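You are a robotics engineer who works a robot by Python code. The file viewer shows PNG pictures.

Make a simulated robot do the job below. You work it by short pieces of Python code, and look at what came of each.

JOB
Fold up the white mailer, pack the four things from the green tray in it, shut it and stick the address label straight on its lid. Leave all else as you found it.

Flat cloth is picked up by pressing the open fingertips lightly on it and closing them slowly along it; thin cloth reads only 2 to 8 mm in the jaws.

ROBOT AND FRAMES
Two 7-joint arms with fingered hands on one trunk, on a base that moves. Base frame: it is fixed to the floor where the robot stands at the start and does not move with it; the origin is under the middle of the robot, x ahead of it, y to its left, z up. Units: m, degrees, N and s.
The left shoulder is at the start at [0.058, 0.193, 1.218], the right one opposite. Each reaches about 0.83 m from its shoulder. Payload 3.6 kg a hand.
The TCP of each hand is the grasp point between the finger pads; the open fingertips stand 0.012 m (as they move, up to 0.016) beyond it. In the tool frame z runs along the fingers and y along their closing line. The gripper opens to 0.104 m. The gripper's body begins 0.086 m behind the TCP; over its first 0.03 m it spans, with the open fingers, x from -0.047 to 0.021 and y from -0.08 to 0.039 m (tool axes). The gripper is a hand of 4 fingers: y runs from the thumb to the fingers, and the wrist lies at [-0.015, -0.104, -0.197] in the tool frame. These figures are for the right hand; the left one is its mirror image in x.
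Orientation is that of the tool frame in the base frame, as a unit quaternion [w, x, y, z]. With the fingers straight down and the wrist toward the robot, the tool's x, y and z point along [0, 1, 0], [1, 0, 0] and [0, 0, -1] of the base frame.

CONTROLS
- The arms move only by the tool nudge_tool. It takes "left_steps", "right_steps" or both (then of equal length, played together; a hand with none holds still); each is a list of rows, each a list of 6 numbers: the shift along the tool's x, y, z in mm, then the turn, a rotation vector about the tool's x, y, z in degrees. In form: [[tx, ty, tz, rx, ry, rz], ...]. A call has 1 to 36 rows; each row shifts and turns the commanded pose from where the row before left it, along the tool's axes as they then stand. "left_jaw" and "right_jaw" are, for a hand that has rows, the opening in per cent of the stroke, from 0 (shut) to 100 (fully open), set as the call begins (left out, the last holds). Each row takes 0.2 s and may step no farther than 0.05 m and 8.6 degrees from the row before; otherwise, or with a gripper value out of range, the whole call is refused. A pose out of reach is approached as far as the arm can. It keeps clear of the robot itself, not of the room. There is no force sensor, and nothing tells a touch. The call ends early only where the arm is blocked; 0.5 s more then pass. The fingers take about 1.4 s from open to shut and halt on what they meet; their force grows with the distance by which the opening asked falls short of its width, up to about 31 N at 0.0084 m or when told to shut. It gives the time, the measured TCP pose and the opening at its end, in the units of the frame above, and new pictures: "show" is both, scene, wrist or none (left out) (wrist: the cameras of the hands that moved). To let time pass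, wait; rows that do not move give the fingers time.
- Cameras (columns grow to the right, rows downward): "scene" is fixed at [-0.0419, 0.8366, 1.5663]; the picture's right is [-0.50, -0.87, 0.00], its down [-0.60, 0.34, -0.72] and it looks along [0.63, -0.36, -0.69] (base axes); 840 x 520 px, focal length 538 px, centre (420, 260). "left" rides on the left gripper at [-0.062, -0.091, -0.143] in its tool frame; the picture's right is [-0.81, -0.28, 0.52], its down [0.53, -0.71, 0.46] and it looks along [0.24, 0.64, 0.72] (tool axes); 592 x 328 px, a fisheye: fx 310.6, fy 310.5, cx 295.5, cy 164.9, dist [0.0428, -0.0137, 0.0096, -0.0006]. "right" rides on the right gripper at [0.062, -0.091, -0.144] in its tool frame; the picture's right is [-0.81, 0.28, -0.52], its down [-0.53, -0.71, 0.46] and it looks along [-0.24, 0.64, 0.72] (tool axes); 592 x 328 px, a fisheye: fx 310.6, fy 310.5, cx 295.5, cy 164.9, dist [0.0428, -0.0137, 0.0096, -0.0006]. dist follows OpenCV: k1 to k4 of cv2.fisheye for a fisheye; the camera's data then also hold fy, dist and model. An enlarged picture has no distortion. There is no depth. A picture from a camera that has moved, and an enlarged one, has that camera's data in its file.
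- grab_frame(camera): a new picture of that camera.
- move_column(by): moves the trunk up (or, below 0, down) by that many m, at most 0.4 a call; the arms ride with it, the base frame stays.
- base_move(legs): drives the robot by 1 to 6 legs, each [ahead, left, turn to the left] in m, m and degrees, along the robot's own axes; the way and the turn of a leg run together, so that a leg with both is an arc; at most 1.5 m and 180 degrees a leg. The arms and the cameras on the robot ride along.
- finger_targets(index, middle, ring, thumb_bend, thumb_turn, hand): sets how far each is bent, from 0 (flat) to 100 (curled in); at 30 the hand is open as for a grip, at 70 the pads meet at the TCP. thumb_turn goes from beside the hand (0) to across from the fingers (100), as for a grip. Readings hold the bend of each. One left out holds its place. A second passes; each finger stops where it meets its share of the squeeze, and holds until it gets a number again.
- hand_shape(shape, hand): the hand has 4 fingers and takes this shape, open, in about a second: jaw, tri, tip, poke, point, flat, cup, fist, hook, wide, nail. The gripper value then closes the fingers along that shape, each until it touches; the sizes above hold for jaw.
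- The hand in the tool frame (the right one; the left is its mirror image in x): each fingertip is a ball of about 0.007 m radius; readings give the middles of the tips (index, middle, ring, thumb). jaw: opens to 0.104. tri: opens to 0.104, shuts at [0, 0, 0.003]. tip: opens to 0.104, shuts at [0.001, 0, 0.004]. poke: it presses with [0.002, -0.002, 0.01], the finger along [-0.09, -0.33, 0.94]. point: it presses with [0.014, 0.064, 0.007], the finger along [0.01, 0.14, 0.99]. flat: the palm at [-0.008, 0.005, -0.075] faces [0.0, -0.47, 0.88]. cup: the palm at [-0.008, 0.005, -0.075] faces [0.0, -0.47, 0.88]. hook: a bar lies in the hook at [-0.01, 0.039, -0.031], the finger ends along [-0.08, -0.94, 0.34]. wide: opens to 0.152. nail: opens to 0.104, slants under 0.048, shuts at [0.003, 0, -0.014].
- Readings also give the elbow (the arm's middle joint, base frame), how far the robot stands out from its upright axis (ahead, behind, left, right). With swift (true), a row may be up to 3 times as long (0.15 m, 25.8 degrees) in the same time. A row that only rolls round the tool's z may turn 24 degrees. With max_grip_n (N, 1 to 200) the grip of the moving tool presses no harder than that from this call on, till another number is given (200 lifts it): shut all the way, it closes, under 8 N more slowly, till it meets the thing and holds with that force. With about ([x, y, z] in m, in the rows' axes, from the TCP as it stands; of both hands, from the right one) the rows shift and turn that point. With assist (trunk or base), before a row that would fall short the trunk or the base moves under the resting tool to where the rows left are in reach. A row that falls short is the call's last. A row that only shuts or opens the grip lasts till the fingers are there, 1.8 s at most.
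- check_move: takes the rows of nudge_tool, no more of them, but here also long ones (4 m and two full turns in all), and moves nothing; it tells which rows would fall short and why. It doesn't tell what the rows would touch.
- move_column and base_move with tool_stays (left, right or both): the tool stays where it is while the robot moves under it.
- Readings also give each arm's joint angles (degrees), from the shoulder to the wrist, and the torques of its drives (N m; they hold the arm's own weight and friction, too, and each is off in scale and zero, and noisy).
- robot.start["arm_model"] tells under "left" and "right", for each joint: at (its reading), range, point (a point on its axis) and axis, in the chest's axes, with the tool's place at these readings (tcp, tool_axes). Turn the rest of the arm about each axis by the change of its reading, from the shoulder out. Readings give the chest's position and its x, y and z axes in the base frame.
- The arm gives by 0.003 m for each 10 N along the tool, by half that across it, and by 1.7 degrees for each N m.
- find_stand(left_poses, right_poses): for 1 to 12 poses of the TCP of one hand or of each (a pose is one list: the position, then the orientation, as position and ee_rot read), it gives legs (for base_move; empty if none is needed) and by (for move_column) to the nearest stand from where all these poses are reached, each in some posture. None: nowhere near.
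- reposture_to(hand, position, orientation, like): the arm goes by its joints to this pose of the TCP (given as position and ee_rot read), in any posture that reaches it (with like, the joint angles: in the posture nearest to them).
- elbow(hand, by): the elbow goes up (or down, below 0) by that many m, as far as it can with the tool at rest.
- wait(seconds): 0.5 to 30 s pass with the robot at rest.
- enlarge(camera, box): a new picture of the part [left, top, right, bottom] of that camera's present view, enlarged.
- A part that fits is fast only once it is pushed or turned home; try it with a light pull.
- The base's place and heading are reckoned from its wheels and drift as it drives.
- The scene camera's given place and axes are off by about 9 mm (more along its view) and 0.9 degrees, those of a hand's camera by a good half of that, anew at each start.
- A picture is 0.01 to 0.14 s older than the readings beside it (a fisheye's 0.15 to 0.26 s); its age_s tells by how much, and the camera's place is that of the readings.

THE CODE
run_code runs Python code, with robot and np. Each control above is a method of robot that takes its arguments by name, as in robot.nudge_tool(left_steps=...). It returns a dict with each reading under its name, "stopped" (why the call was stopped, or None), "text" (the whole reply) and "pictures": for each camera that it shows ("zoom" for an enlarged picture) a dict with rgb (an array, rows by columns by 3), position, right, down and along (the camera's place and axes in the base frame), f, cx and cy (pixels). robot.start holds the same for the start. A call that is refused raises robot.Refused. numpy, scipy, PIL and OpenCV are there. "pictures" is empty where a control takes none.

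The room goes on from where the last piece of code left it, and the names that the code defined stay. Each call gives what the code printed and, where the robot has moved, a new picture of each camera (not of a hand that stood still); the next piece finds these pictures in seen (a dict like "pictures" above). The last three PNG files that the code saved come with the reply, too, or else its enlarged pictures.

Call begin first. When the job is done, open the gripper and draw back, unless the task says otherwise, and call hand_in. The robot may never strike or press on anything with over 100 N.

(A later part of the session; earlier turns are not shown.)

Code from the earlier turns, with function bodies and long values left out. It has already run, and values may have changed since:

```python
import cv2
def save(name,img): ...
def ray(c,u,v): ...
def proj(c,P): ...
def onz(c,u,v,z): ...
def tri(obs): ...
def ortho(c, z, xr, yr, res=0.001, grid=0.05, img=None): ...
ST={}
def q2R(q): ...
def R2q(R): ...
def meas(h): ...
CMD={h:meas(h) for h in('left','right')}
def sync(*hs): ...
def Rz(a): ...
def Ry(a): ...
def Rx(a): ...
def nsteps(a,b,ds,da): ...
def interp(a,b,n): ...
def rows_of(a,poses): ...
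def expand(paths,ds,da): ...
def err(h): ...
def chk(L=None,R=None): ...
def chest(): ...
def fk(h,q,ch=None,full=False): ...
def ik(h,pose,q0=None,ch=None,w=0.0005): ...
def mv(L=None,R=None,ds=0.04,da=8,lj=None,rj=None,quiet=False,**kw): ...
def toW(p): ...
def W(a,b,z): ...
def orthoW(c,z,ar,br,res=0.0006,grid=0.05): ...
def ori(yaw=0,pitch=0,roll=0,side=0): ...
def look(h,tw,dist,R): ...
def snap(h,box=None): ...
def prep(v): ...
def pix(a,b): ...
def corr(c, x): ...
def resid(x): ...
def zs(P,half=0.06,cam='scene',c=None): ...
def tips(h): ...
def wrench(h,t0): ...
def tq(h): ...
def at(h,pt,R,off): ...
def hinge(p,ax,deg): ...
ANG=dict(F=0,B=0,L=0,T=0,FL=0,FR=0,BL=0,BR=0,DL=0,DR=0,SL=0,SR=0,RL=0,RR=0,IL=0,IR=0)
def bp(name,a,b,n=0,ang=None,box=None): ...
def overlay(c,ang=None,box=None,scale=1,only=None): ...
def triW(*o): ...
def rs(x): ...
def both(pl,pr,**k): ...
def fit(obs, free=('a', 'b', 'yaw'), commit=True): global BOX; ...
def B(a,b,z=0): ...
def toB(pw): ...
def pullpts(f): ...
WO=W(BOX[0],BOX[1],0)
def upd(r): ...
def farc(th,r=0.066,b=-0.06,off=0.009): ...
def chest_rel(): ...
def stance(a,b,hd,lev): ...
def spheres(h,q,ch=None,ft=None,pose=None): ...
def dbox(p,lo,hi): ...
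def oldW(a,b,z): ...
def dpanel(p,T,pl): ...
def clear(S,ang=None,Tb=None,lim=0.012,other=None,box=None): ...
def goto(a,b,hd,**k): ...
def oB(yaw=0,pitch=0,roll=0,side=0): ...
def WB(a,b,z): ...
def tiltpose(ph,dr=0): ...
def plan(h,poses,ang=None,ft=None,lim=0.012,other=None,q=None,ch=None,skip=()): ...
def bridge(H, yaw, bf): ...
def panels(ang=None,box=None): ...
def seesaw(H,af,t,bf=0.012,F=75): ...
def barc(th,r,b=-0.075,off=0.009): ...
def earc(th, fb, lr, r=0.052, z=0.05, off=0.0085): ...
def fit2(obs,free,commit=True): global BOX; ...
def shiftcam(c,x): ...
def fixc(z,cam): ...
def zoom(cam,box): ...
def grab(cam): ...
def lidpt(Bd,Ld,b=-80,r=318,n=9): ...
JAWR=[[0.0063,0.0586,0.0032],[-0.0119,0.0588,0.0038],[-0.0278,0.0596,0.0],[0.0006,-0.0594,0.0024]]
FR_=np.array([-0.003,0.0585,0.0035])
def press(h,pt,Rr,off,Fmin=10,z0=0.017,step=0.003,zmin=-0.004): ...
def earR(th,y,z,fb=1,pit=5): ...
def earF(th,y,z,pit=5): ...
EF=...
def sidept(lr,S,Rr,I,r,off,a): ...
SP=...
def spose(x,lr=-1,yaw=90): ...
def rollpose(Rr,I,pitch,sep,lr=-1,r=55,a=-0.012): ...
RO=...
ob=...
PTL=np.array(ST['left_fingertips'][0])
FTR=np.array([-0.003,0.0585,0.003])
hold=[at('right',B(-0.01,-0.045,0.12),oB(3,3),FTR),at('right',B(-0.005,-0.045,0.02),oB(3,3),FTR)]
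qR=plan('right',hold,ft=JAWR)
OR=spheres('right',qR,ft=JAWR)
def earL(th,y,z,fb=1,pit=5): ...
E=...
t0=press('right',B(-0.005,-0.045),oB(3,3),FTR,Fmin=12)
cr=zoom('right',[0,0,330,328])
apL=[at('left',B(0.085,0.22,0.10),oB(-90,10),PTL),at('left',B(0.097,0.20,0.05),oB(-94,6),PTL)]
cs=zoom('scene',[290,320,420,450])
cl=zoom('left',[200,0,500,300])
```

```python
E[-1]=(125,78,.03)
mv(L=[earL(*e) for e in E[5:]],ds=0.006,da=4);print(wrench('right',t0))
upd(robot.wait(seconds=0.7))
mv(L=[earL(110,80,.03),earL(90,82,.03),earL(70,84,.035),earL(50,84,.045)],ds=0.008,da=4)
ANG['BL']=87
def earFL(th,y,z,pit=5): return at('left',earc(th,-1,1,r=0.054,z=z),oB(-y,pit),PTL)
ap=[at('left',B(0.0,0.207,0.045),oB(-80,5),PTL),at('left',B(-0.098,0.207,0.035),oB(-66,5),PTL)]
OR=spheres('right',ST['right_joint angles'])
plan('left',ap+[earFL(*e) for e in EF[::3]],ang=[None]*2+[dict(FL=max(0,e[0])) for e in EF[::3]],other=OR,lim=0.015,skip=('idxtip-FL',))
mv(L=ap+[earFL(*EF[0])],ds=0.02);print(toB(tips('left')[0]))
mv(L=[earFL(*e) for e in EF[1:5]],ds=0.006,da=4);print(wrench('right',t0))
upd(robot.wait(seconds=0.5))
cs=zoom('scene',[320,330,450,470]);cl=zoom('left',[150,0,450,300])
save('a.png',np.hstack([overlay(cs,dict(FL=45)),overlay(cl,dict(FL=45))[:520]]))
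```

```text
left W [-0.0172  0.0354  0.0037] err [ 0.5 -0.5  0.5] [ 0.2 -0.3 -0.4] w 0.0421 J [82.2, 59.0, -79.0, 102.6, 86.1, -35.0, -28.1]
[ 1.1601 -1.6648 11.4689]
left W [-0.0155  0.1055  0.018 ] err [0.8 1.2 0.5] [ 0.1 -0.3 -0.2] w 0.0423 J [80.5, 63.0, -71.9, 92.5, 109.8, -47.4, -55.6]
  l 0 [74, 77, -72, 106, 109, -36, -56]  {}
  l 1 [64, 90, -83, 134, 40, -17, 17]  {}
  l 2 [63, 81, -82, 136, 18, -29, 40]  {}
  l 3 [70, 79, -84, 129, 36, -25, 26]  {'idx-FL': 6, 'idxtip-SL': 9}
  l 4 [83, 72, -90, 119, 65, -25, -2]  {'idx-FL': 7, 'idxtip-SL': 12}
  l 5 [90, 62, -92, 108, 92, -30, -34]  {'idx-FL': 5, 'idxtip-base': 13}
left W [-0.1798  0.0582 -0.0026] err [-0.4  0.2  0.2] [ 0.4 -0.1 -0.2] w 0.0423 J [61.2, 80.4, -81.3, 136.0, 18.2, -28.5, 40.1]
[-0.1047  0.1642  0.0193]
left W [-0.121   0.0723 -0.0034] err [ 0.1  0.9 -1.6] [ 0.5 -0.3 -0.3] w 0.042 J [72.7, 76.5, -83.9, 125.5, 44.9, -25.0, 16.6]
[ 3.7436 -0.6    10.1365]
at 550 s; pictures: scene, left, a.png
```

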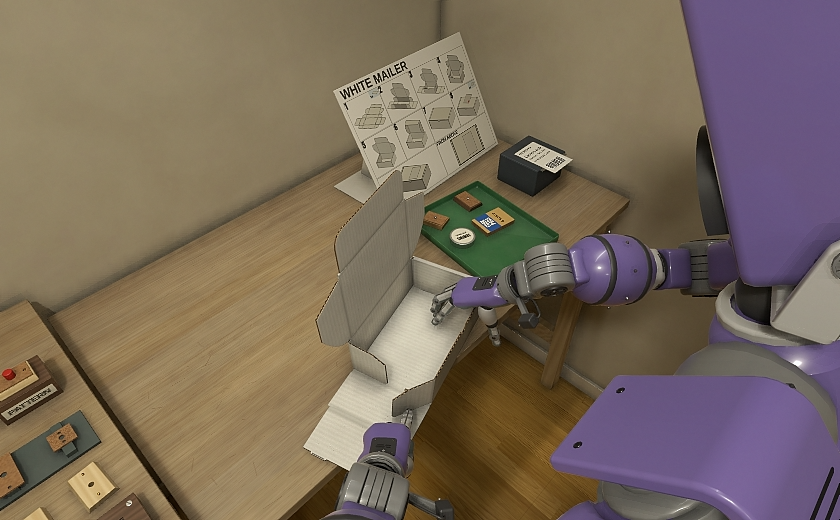

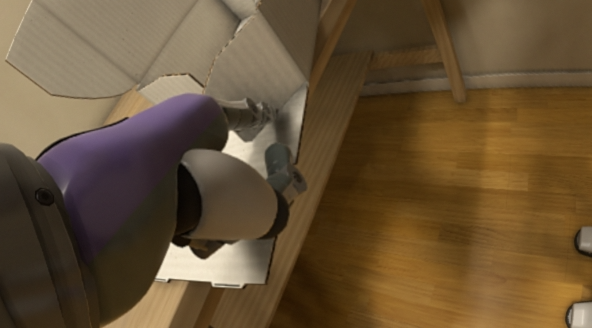

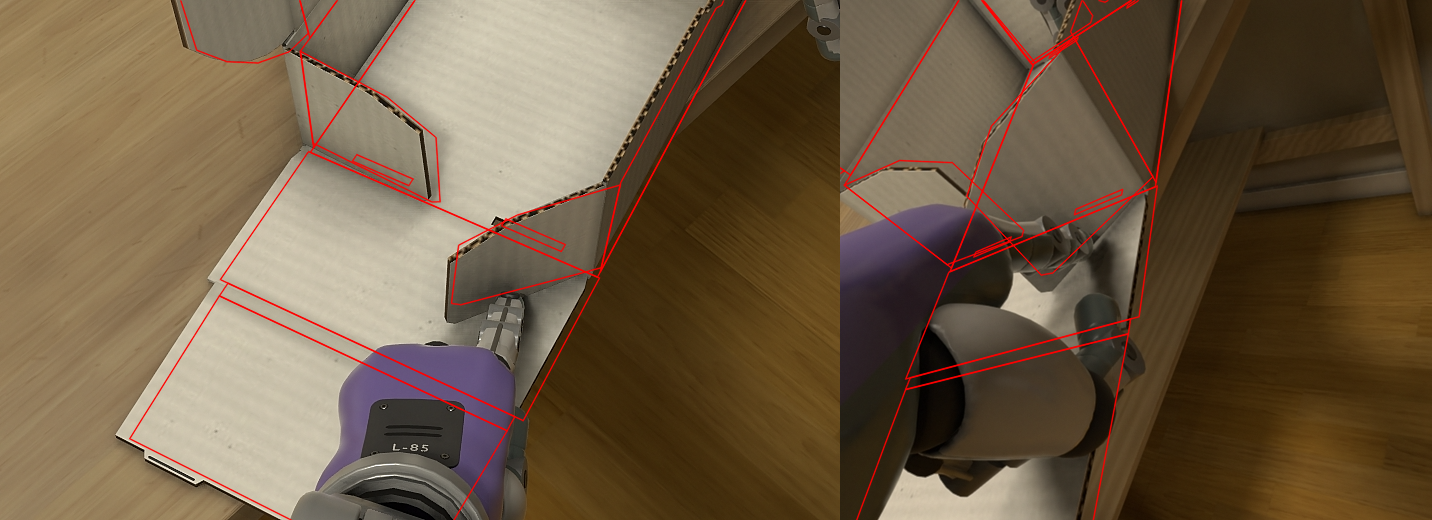

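```python
ANG['FL']=42
fit([(cs,'IL',68,270.5,116,436),(cs,'SL',75,191,209,279),(cs,'BL',131,182.5,421,130),(cs,'F',-149.5,113,604,183),(cs,'FL',-131,182.5,447,260),(cs,'base',-75,116,587,279),(cs,'B',147.5,113,283,46)],('a','b','yaw','F','FL','BL'))
ANG['F']=87
EF[-1]=(126,88,.028)
mv(L=[earFL(*e) for e in EF[5:]],ds=0.006,da=4);print(wrench('right',t0))
upd(robot.wait(seconds=0.7))
mv(L=[earFL(110,85,.03),earFL(90,80,.03),earFL(70,78,.035),earFL(50,78,.045),at('left',B(-0.06,0.22,0.08),oB(-85,20),PTL)],ds=0.008,da=4)
upd(robot.wait(seconds=0.7));ANG['FL']=86
cs=zoom('scene',[320,330,450,470]);cl=zoom('left',[150,0,450,300])
save('a.png',np.hstack([overlay(cs),overlay(cl)[:520]]))
```

```text
fit {'a': 22.5, 'b': -135.2, 'yaw': 16.7, 'F': 84.5, 'FL': 38.8, 'BL': 88.9} res [2.2 3.4 3.7 2.1 1.2 3.  4.8]
left W [-0.0452  0.029   0.0016] err [1.6 0.8 0.4] [-0.  -0.2 -0. ] w 0.0418 J [88.9, 60.3, -88.4, 104.6, 96.6, -34.1, -41.2]
[ 5.0439 -0.0316 11.2341]
left W [-0.1158  0.1347  0.0317] err [1.8 0.1 0.5] [ 0.2  0.1 -0.2] w 0.0422 J [70.5, 84.9, -78.4, 108.1, 151.0, -33.6, -100.7]
at 560 s; pictures: scene, left, a.png
```

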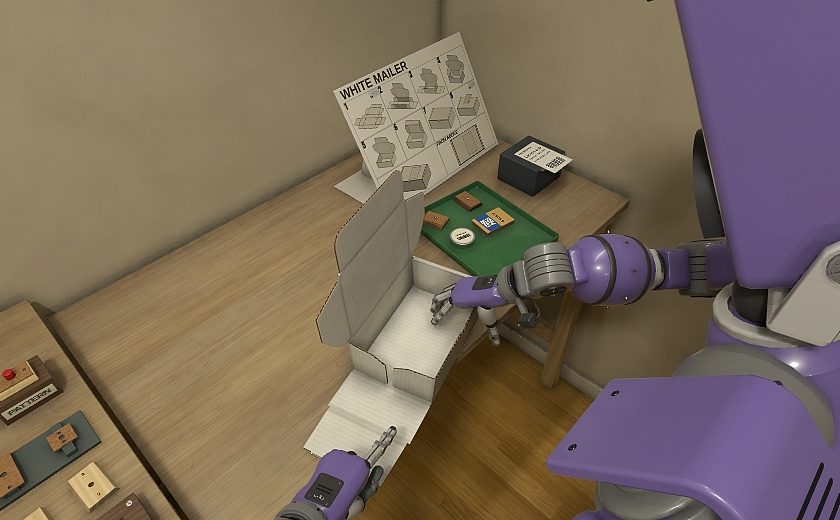

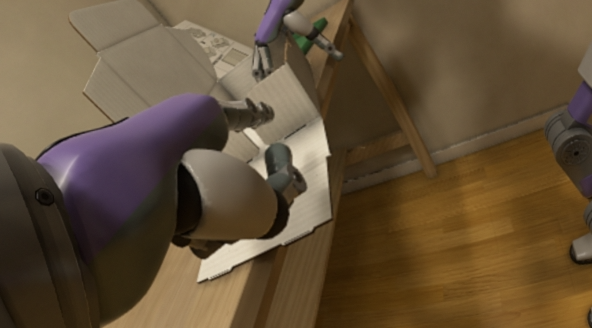

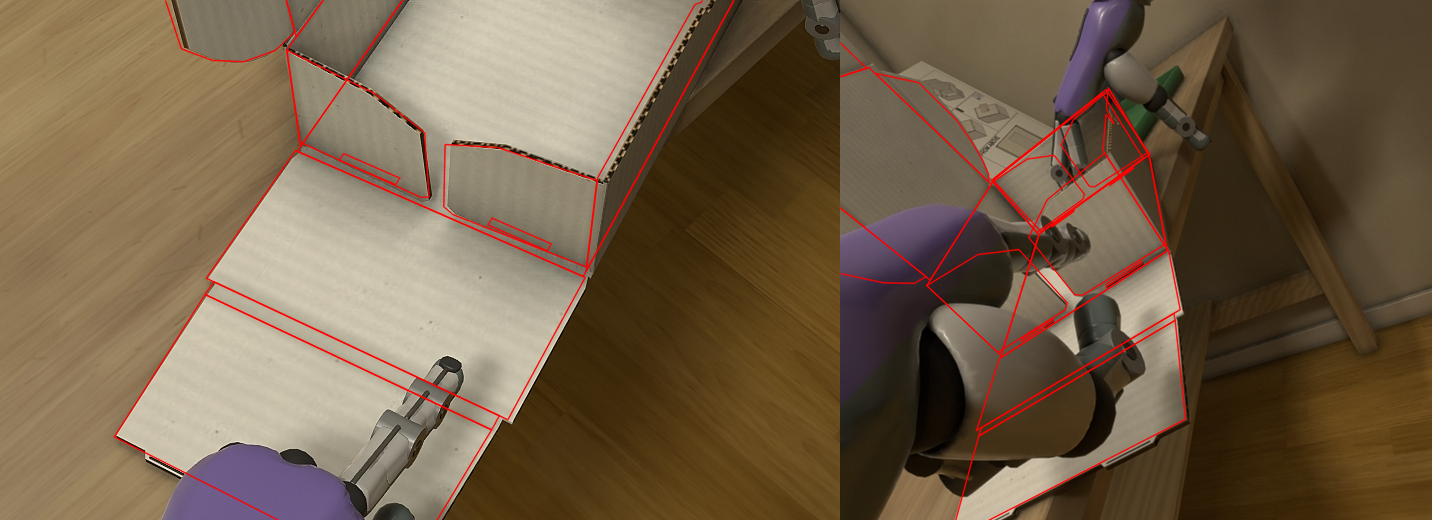

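```python
ANG.update(F=85,FL=86,BL=88)
mv(L=at('left',B(-0.06,0.25,0.16),oB(-70,15),PTL),ds=0.025)
upd(robot.hand_shape(shape='jaw',hand='left'))
tg=(W(-0.14,0.22,0.2),ori(-15,0))
r=upd(robot.reposture_to(hand='left',position=[float(v) for v in tg[0]],orientation=R2q(tg[1]),like=[25,55,-5,130,50,-80,20]));sync('left')
print(r['stopped'],ST['left_joint angles'],toW(meas('left')[0]))
mv(L=CMD['left'],lj=100,quiet=True)
upd(robot.wait(seconds=0.7))
cl=grab('left');save('a.png',cv2.resize(cl['rgb'],None,fx=2,fy=2))
```

```text
left W [-0.1494  0.1582  0.1193] err [-1.2 -1.7  1.1] [ 0.3  0.1 -0. ] w 0.0422 J [72.3, 105.4, -73.4, 129.3, 139.4, -22.5, -73.3]
None [7.4, 57.8, 44.1, 138.0, 74.4, -88.2, 10.6] [-0.1403  0.22    0.1995]
at 567 s; pictures: scene, left, a.png
```

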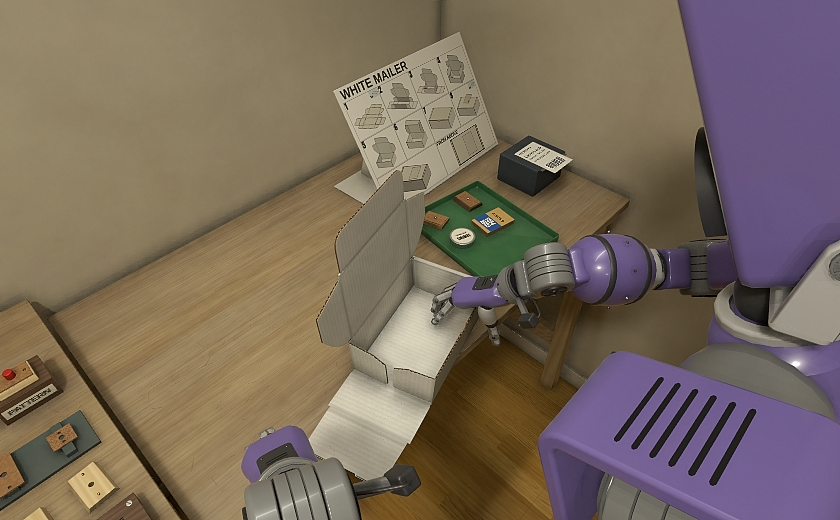

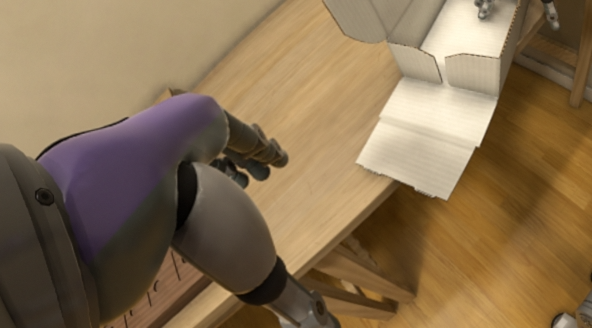

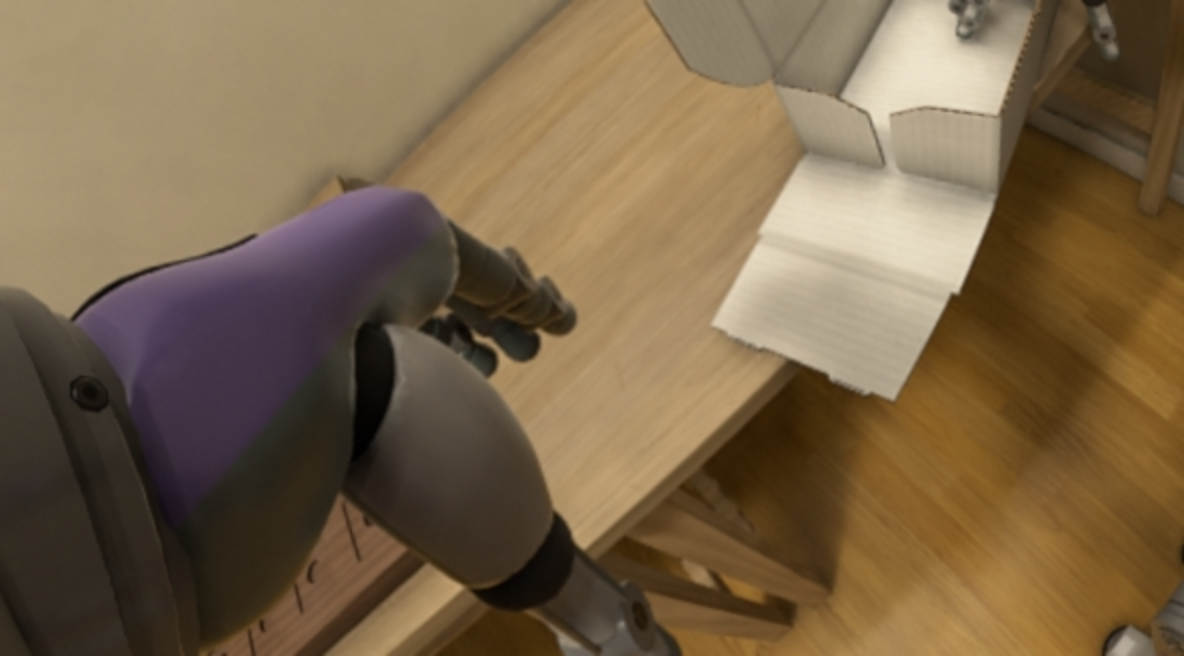

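```python
for uv in[(478,596),(400,650)]: print('nb front',toW(onz(cl,uv[0]/2,uv[1]/2,WO[2]+0.06)))
for uv in[(785,365),(600,540)]: print('table front',toW(onz(cl,uv[0]/2,uv[1]/2,WO[2])))
print('trestle foot',toW(onz(cl,415,298,0.0)))
FL_=FR_*[-1,1,1]
preL=[at('left',B(-0.05,0.29,0.12),oB(-75,30),FL_),at('left',B(-0.052,0.302,0.04),oB(-90,45),FL_),at('left',B(-0.052,0.302,-0.028),oB(-90,45),FL_)]
OR=spheres('right',ST['right_joint angles'])
plan('left',preL+[spose(x,1) for x in SP]+[rollpose(*RO[3],lr=1)[0],(WB(-0.009,0.1125,0.024),oB(-90,0))],ang=[None]*3+[dict(SL=x[0],RL=x[1],IL=x[2]) for x in SP]+[dict(SL=90,RL=54,IL=48),dict(SL=90,RL=90,IL=90)],other=OR,lim=0.03,skip=('-IL',))
```

```text
nb front [-0.0584  0.3593  0.06  ]
nb front [-0.0509  0.4318  0.06  ]
table front [-0.0515  0.1322  0.    ]
table front [-0.0509  0.2953  0.    ]
trestle foot [-0.0237  0.2702 -0.7804]
  l 0 [7, 35, 34, 114, 104, -79, -66]  {}
  l 1 [23, 34, 20, 74, 115, -97, -99]  {}
  l 2 [30, 32, 14, 55, 110, -100, -113]  {'ringtip-table': 28}
  l 3 [28, 28, 13, 66, 109, -93, -107]  {'ringtip-table': 11, 'ring-table': 14, 'wrist-nb': 23, 'flange-nb': 25, 'midtip-table': 27, 'mid-table': 29}
  l 4 [26, 29, 15, 72, 110, -93, -102]  {'ringtip-table': 13, 'ring-table': 18, 'flange-nb': 25, 'wrist-nb': 25, 'midtip-table': 27}
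  l 5 [23, 29, 16, 82, 112, -91, -94]  {'wrist-nb': 26, 'flange-nb': 27}
  l 6 [22, 30, 17, 93, 110, -87, -84]  {'wrist-nb': 19}
  l 7 [24, 31, 14, 101, 108, -82, -76]  {'wrist-nb': 29}
  l 8 [27, 31, 10, 106, 103, -79, -68]  {}
  l 9 [32, 32, 4, 110, 97, -76, -60]  {}
  l 10 [37, 31, -3, 111, 90, -75, -53]  {}
  l 11 [42, 31, -8, 110, 83, -75, -49]  {}
  l 12 [46, 30, -13, 109, 78, -76, -45]  {}
  l 13 [49, 30, -17, 108, 74, -78, -42]  {}
  l 14 [51, 27, -20, 106, 70, -77, -41]  {'thumbtip-FL': 22, 'thumbtip-SL': 24, 'thumb-FL': 29, 'thumbtip-RL': 29, 'thumb-SL': 30, 'thumb-RL': 30}
  l 15 [55, 28, -28, 101, 62, -82, -39]  {'midtip-base': 10, 'idxtip-base': 11, 'midtip-table': 13, 'ringtip-base': 14, 'idxtip-table': 14, 'thumbtip-table': 16, 'ringtip-table': 17}
at 567 s; pictures: none, as the robot has not moved
```

```python
mv(L=preL,ds=0.02);t0L=tq('left')
mv(L=spose(SP[0],1),ds=0.008);print(wrench('left',t0L),[toB(t) for t in tips('left')[:3]])
mv(L=[spose(x,1) for x in SP[1:6]],ds=0.008,da=4);print(wrench('right',t0))
upd(robot.wait(seconds=0.5))
cs=zoom('scene',[300,300,450,470]);cl=zoom('left',[150,0,450,300])
A=dict(SL=60,RL=17,IL=14)
save('a.png',np.hstack([overlay(cs,A),overlay(cl,A)[:520]]))
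```

```text
left W [-0.1275  0.1795 -0.067 ] err [ 2.3  0.  -0.1] [ 0.2 -0.3 -0.2] w 0.104 J [30.7, 30.9, 16.1, 54.7, 108.1, -100.7, -112.9]
left W [-0.1117  0.1301 -0.0588] err [ 1.3 -0.4  0.1] [ 0.3 -0.3 -0. ] w 0.104 J [28.2, 26.2, 15.2, 66.0, 106.5, -94.7, -106.4]
[-0.9839  1.3996 -0.8943] [array([-0.0577,  0.2496, -0.0195]), array([-0.0414,  0.2479, -0.0194]), array([-0.0252,  0.2498, -0.016 ])]
left W [-0.0789  0.0547  0.0935] err [0.7 0.  0.8] [ 0.4 -0.3 -0.3] w 0.1027 J [27.9, 29.3, 11.5, 106.1, 101.2, -81.3, -68.0]
[ 3.5159 -0.7475 11.2729]
at 579 s; pictures: scene, left, a.png
```

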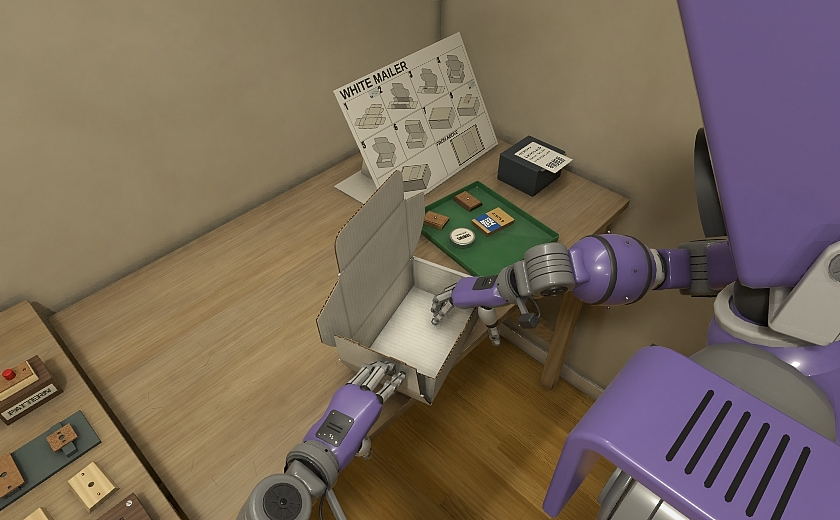

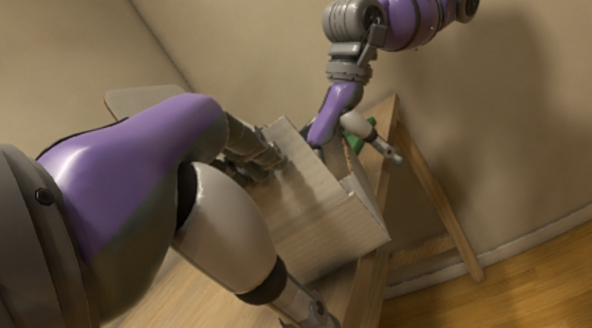

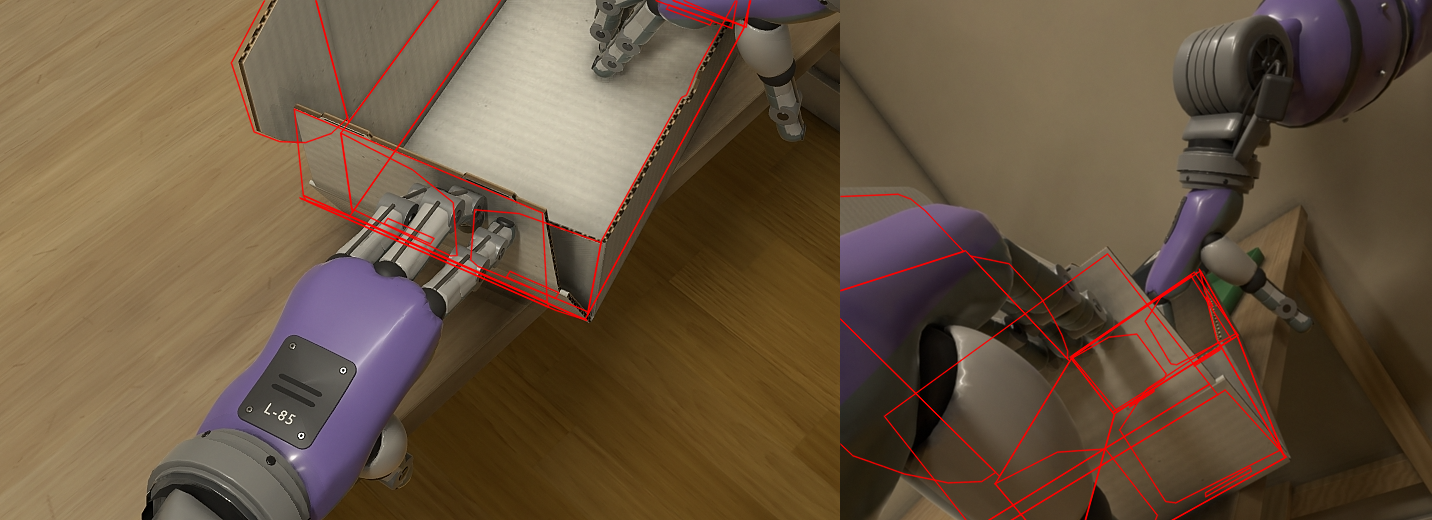

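```python
mv(L=[spose(x,1) for x in SP[6:]],ds=0.007,da=4);print(wrench('right',t0))
upd(robot.wait(seconds=0.5))
cs1=zoom('scene',[320,300,460,430])
for x in RO:
    ps,j=rollpose(*x,lr=1);mv(L=ps,lj=j,ds=0.005,da=4,quiet=True)
    T=np.array([toB(t) for t in tips('left')]);F=wrench('right',t0);print(x,np.round(T[1]*1000),np.round(T[3]*1000),F)
    if F[2]>20 or abs(F[1])>7: break
upd(robot.wait(seconds=0.5))
cs=zoom('scene',[320,300,460,430]);cr=zoom('right',[0,0,250,150])
save('a.png',np.hstack([overlay(cs1,dict(SL=90,RL=48,IL=42)),overlay(cs,dict(SL=90,RL=80,IL=77))]));save('b.png',cr['rgb'])
```

```text
left W [-0.0266 -0.0311  0.0825] err [0.4 1.1 3.6] [ 0.4 -0.4 -0.2] w 0.1022 J [48.9, 27.6, -14.6, 107.7, 72.5, -80.5, -43.3]
[ 3.7965 -0.6788 11.0569]
(48, 42, 15, 0.106) [-2. 52. 92.] [-13. 156.  66.] [ 3.9391 -0.5185 11.2102]
(48, 42, 15, 0.092) [-2. 55. 93.] [-13. 143.  70.] [ 3.7521 -0.4775 11.1432]
(50, 44, 15, 0.08) [-4. 54. 87.] [-14. 129.  69.] [ 4.0632 -0.3743 10.9282]
(54, 48, 14, 0.074) [-3. 55. 83.] [-14. 126.  65.] [ 3.7239 -0.6882 11.2003]
(59, 53, 12, 0.073) [-5. 56. 69.] [-15. 127.  55.] [ 4.3287 -0.2431 10.2256]
(64, 58, 10, 0.07) [-4. 61. 63.] [-15. 124.  51.] [ 4.2564 -0.1069 10.1299]
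(69, 63, 8, 0.066) [-2. 61. 53.] [-13. 125.  43.] [ 4.1994 -0.6243 10.8867]
(73, 68, 6, 0.06) [-4. 67. 46.] [-15. 124.  40.] [ 4.0901 -0.3902 10.9885]
(77, 73, 4, 0.053) [-2. 77. 40.] [-14. 124.  38.] [ 4.3009 -0.6274 10.924 ]
(80, 77, 3, 0.046) [-3. 83. 34.] [-14. 121.  34.] [ 5.8297 -1.9781  9.8458]
at 593 s; pictures: scene, left, a.png, b.png
```

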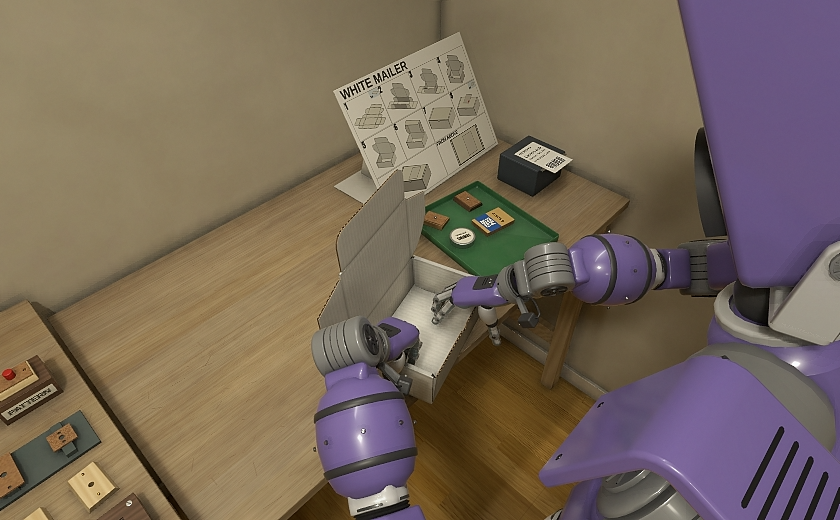

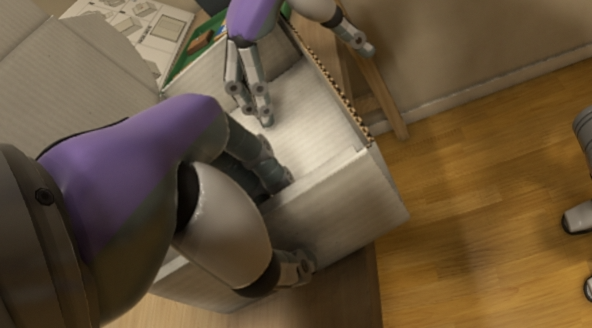

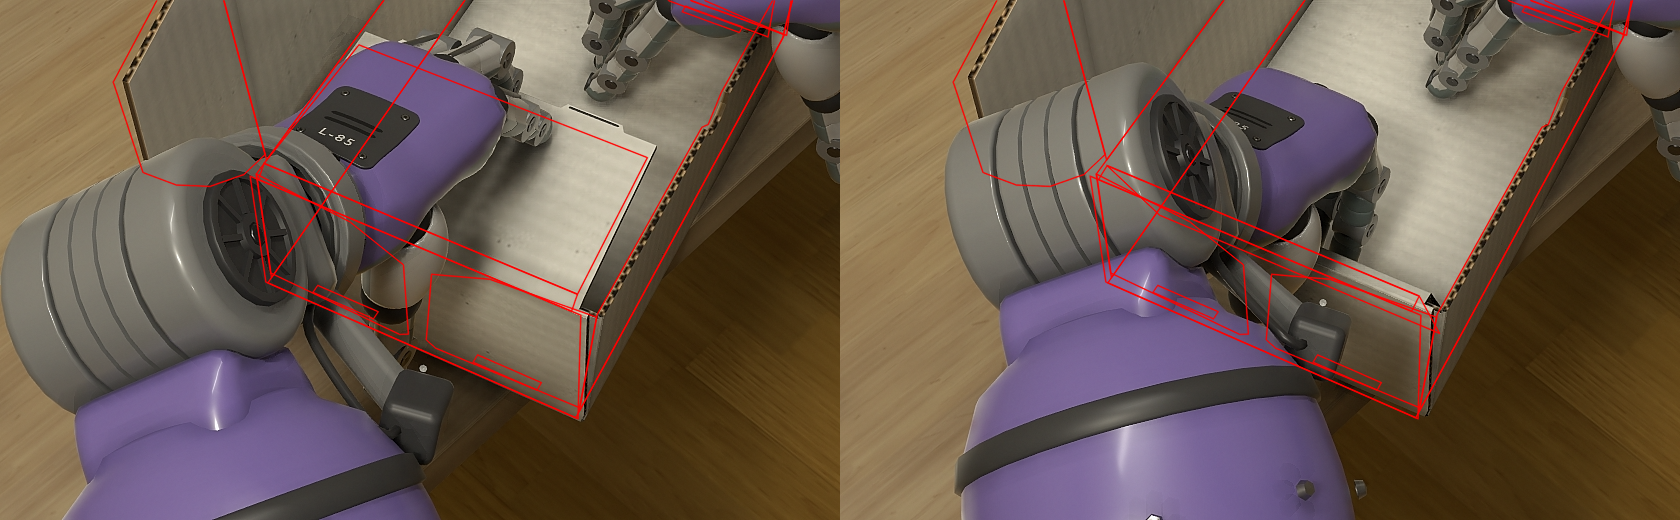

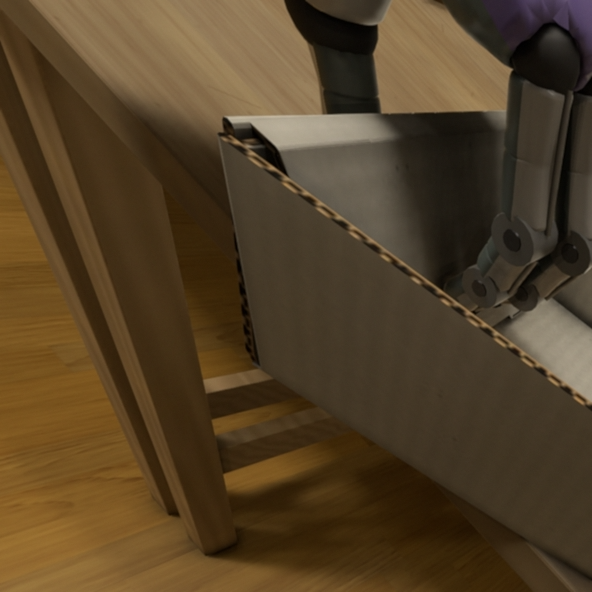

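```python
for x in [(84,81,2,.038),(87,85,1,.031),(89,88,0,.026)]:
    ps,j=rollpose(*x,lr=1);mv(L=ps,lj=j,ds=0.005,da=4,quiet=True)
mv(L=(WB(-0.009,0.1115,0.024),oB(-90,0)),lj=0,max_grip_n=25,quiet=True);upd(robot.wait(seconds=1))
T=np.array([toB(t) for t in tips('left')]);print(np.round(T*1000),ST['left_width'],wrench('right',t0))
mv(L=CMD['left'],lj=20,quiet=True);upd(robot.wait(seconds=0.7))
mv(L=CMD['left'],lj=40,quiet=True);upd(robot.wait(seconds=0.7))
cr1=zoom('right',[0,0,250,150])
ANG.update(SL=90,RL=90,IL=90,FL=90,BL=90)
mv(L=[(WB(-0.009,0.1115,0.11),oB(-90,0)),(WB(-0.06,0.24,0.17),oB(-60,10))],ds=0.02,max_grip_n=200)
mv(R=[at('right',B(-0.01,-0.045,0.12),oB(3,3),FTR),(WB(-0.05,-0.12,0.17),oB(30,3))],ds=0.02)
upd(robot.wait(seconds=0.7))
cs=zoom('scene',[300,160,520,440]);cr=zoom('right',[40,20,230,200]);cl=zoom('left',[262,0,592,328])
save('a.png',np.hstack([cr1['rgb'],cr['rgb']]));save('b.png',np.hstack([overlay(cs),overlay(cl)[:520]]))
```

```text
[[-17.  91.  29.]
 [ -1.  90.  30.]
 [ 16.  91.  32.]
 [-12. 123.  30.]] 0.0204 [ 6.6717 -0.7156  8.1255]
left W [-0.103   0.0782  0.1698] err [ 0.7  1.2 -0.2] [-0.  -0.2 -0. ] w 0.0424 J [33.0, 38.6, 12.6, 139.4, 67.6, -90.1, -7.6]
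right W [ 0.0105 -0.2645  0.1701] err [1.2 0.5 0.1] [-0.2 -0.1  0. ] w 0.1028 J [72.8, 46.5, -34.3, 113.9, 67.7, -77.7, -0.1]
at 607 s; pictures: scene, right, left, a.png, b.png
```

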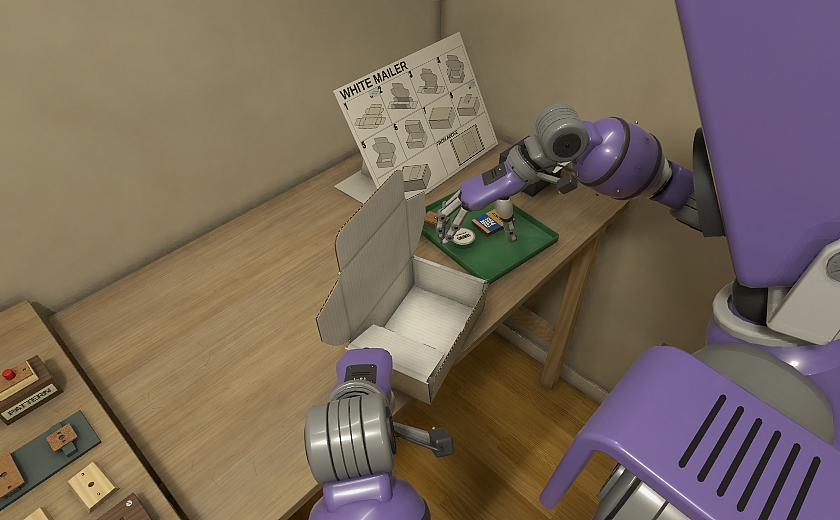

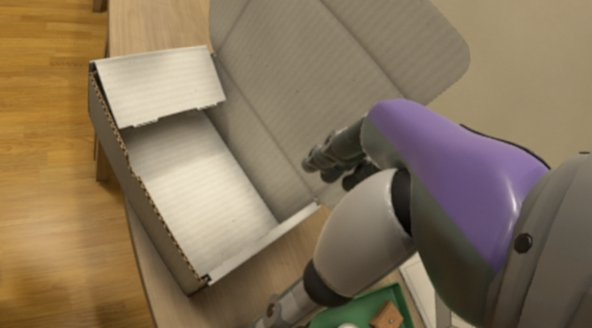

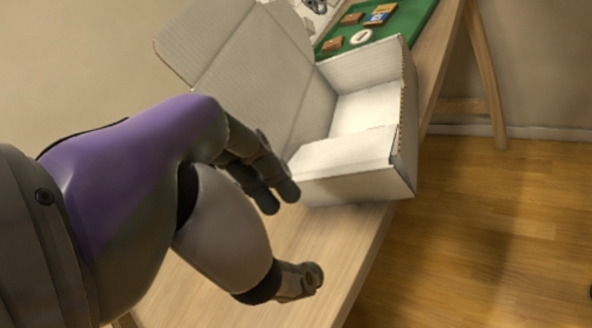

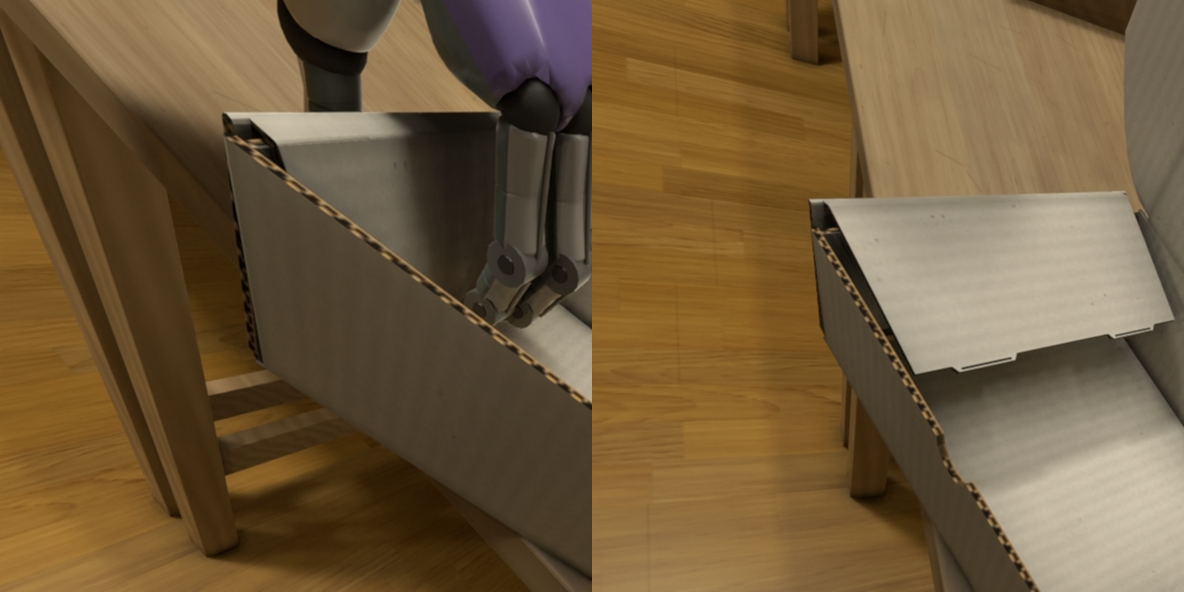

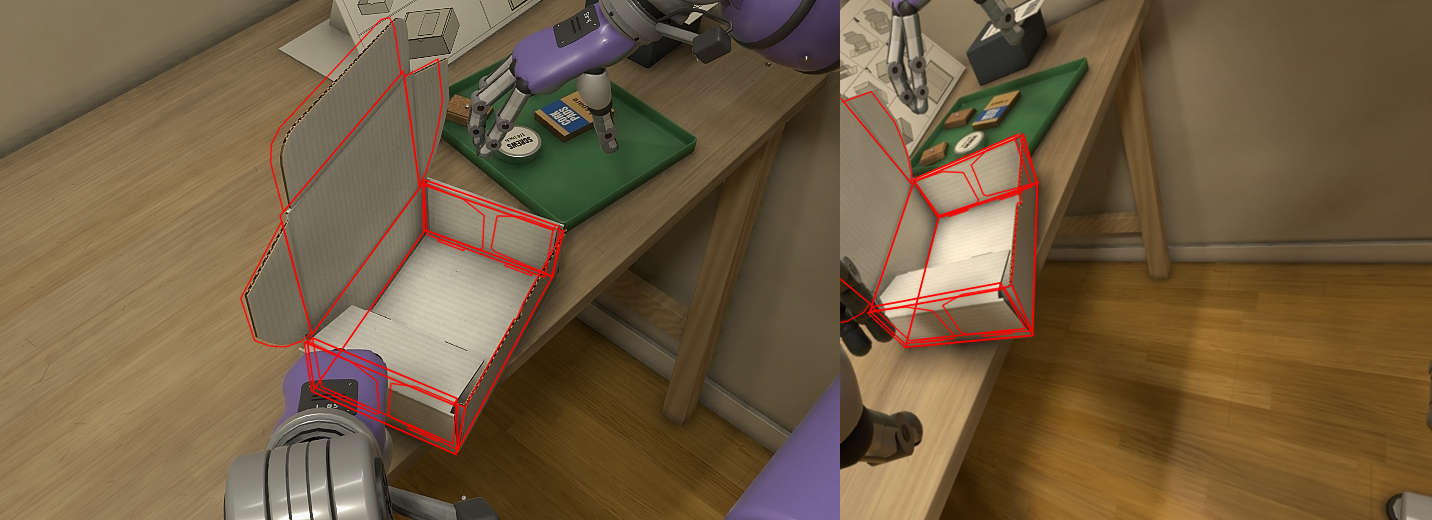

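```python
ANG.update(SL=82,RL=52,IL=48)
cr2=zoom('right',[0,0,330,328])
ob=[(cr,'IL',-68,270.5,324,374),(cr,'IL',68,270.5,581,320),(cr,'SL',-75,191,219,200),(cr,'F',-149.5,113,222,232),(cr,'F',-149.5,10.5,350,438),(cs,'IL',68,270.5,352,306),(cs,'IL',-68,270.5,486,357),(cs,'SL',-75,191,452,416),(cs,'base',-74,116,457,452),(cs,'SR',-75,-191,566,228),(cs,'base',74,-108,427,233),(cl,'IL',-68,270.5,169,251),(cl,'SR',-75,-191,182,134),(cl,'base',-74,116,192,335)]
fit(ob,('a','b','yaw','F','SL','IL'))
save('a.png',np.hstack([overlay(cr),overlay(cr2)]))
```

```text
fit {'a': 22.5, 'b': -139.2, 'yaw': 15.7, 'F': 86.6, 'SL': 81.9, 'IL': 64.9} res [4.8 0.7 4.1 4.  1.9 2.  4.7 2.4 1.9 3.9 1.3 3.2 2.8 2.4]
at 607 s; pictures: a.png
```

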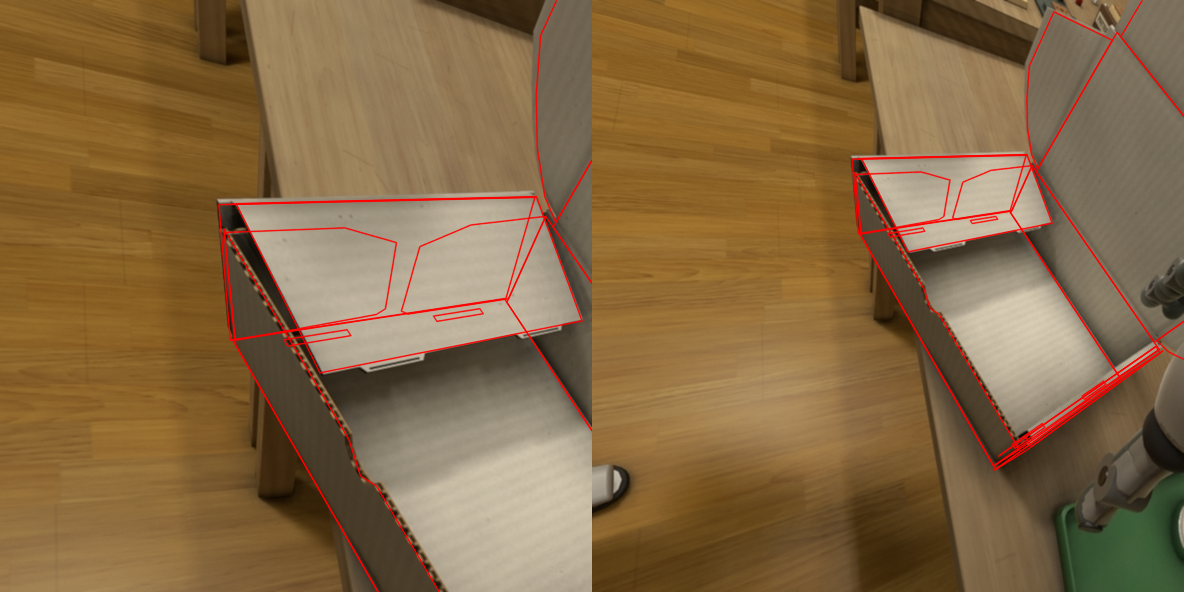

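```python
ps,j=rollpose(59,53,12,.085,lr=1)
up=(ps[0]+[0,0,0.04],ps[1])
plan('left',[up,ps],other=spheres('right',ST['right_joint angles']),skip=('-IL',))
mv(L=[(WB(-0.03,0.16,0.15),oB(-80,12)),up],lj=j,ds=0.02)
mv(L=ps,ds=0.008)
for x in RO[4:]+[(84,81,2,.038),(87,85,1,.031)]:
    ps,j=rollpose(*x,lr=1);mv(L=ps,lj=j,ds=0.005,da=4,quiet=True)
    T=np.array([toB(t) for t in tips('left')]);print(x,np.round(T[1]*1000),np.round(T[3]*1000))
mv(L=(WB(-0.009,0.110,0.026),oB(-90,0)),lj=0,max_grip_n=200,quiet=True);upd(robot.wait(seconds=1.2))
T=np.array([toB(t) for t in tips('left')]);print(np.round(T*1000),ST['left_width'])
cr=zoom('right',[60,20,230,180]);save('a.png',cr['rgb'])
```

```text
l 0 [55, 27, -20, 108, 71, -83, -37]  {'thumbtip-RL': 5, 'thumbtip-SL': 9}
  l 1 [52, 27, -20, 105, 69, -79, -42]  {'thumbtip-SL': -7, 'thumb-SL': 2, 'thumb-RL': 3, 'thumbtip-FL': 4}
left W [-0.0191 -0.049   0.1038] err [-0.9  0.3  0.8] [ 0.3 -0.5 -0.1] w 0.0668 J [54.8, 25.6, -18.3, 107.8, 69.4, -84.3, -38.0]
left W [-0.0169 -0.0503  0.0651] err [ 1.6 -0.3  2.1] [ 0.3 -0.5 -0.1] w 0.0668 J [51.2, 24.6, -18.6, 104.6, 67.6, -80.9, -43.1]
(59, 53, 12, 0.073) [-3. 56. 69.] [-13. 124.  55.]
(64, 58, 10, 0.07) [-3. 57. 61.] [-13. 127.  50.]
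(69, 63, 8, 0.066) [-4. 61. 50.] [-15. 126.  41.]
(73, 68, 6, 0.06) [-3. 67. 43.] [-14. 127.  37.]
(77, 73, 4, 0.053) [-3. 74. 38.] [-14. 122.  37.]
(80, 77, 3, 0.046) [-3. 82. 35.] [-14. 117.  33.]
(84, 81, 2, 0.038) [-0. 85. 32.] [-12. 118.  31.]
(87, 85, 1, 0.031) [-1. 89. 32.] [-13. 121.  31.]
[[-16.  95.  31.]
 [  1.  93.  32.]
 [ 16.  95.  35.]
 [-11. 121.  33.]] 0.0178
at 621 s; pictures: scene, left, a.png
```

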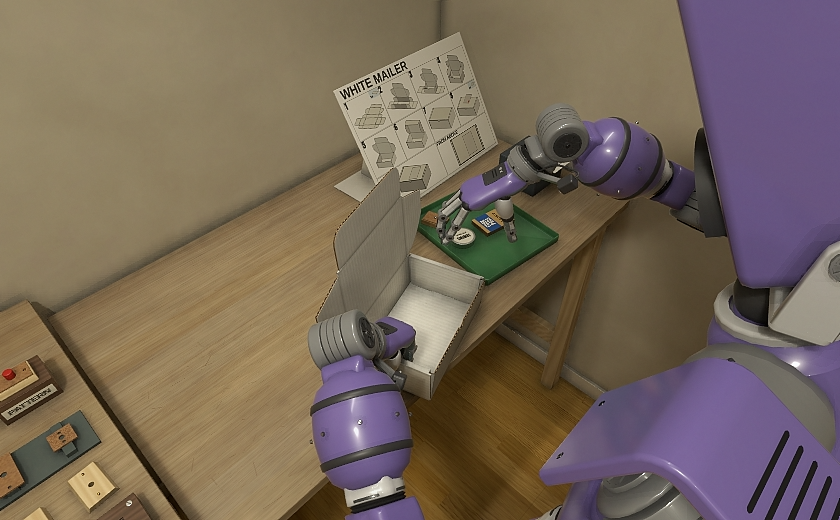

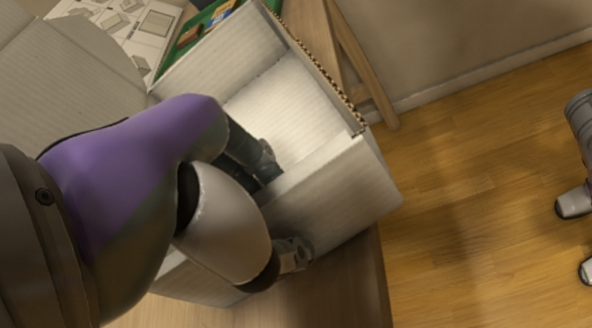

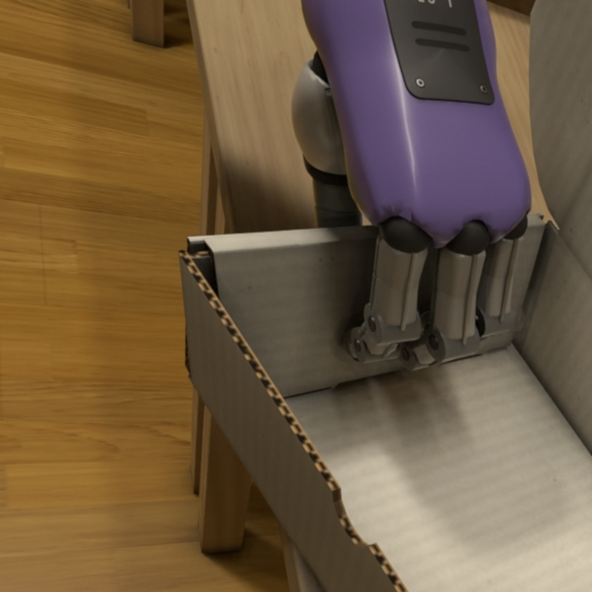

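```python
c1=zoom('right',[130,100,210,150])
mv(L=CMD['left'],lj=22,quiet=True);upd(robot.wait(seconds=0.7));print(ST['left_width'])
mv(L=(WB(-0.009,0.110,0.014),oB(-90,0)),ds=0.005,quiet=True)
mv(L=CMD['left'],lj=0,quiet=True);upd(robot.wait(seconds=1.2))
T=np.array([toB(t) for t in tips('left')]);print(np.round(T*1000),ST['left_width'])
c2=zoom('right',[130,100,210,150]);save('a.png',np.hstack([c1['rgb'],c2['rgb']]))
```

```text
0.0212
[[-10.  98.  12.]
 [  3.  98.  12.]
 [ 19.  99.  15.]
 [ -9. 115.  14.]] 0.0121
at 626 s; pictures: scene, left, a.png
```

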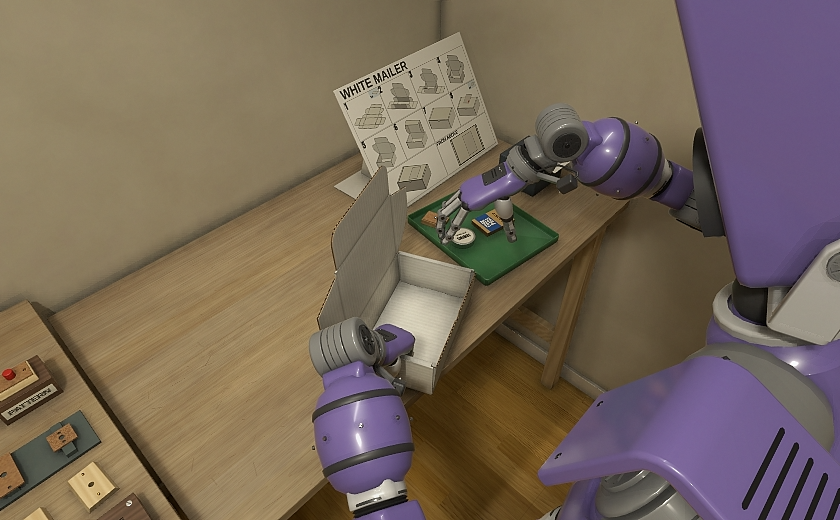

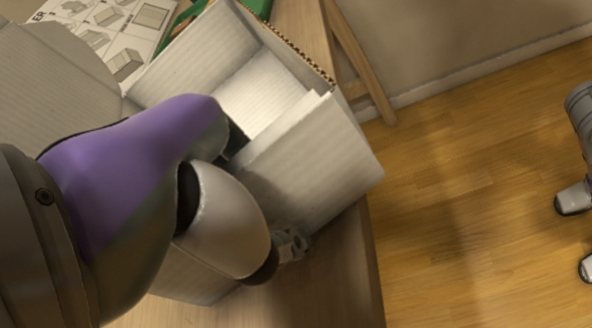

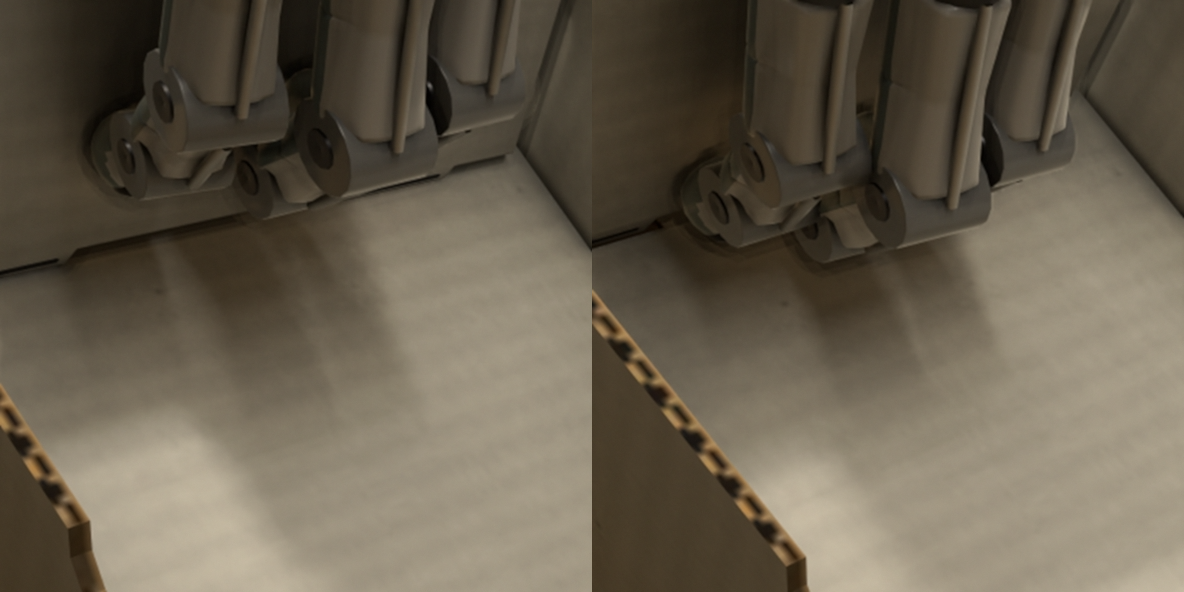

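```python
mv(L=CMD['left'],lj=14,quiet=True);upd(robot.wait(seconds=0.7))
mv(L=CMD['left'],lj=25,quiet=True);upd(robot.wait(seconds=0.7))
mv(L=CMD['left'],lj=42,quiet=True);upd(robot.wait(seconds=0.7))
c1=zoom('right',[60,20,230,180])
mv(L=(WB(-0.009,0.110,0.04),oB(-90,0)),ds=0.008,quiet=True);upd(robot.wait(seconds=0.7))
c2=zoom('right',[110,85,220,160]);save('a.png',np.hstack([c1['rgb'],c2['rgb']]))
```

```text
at 632 s; pictures: scene, left, a.png
```

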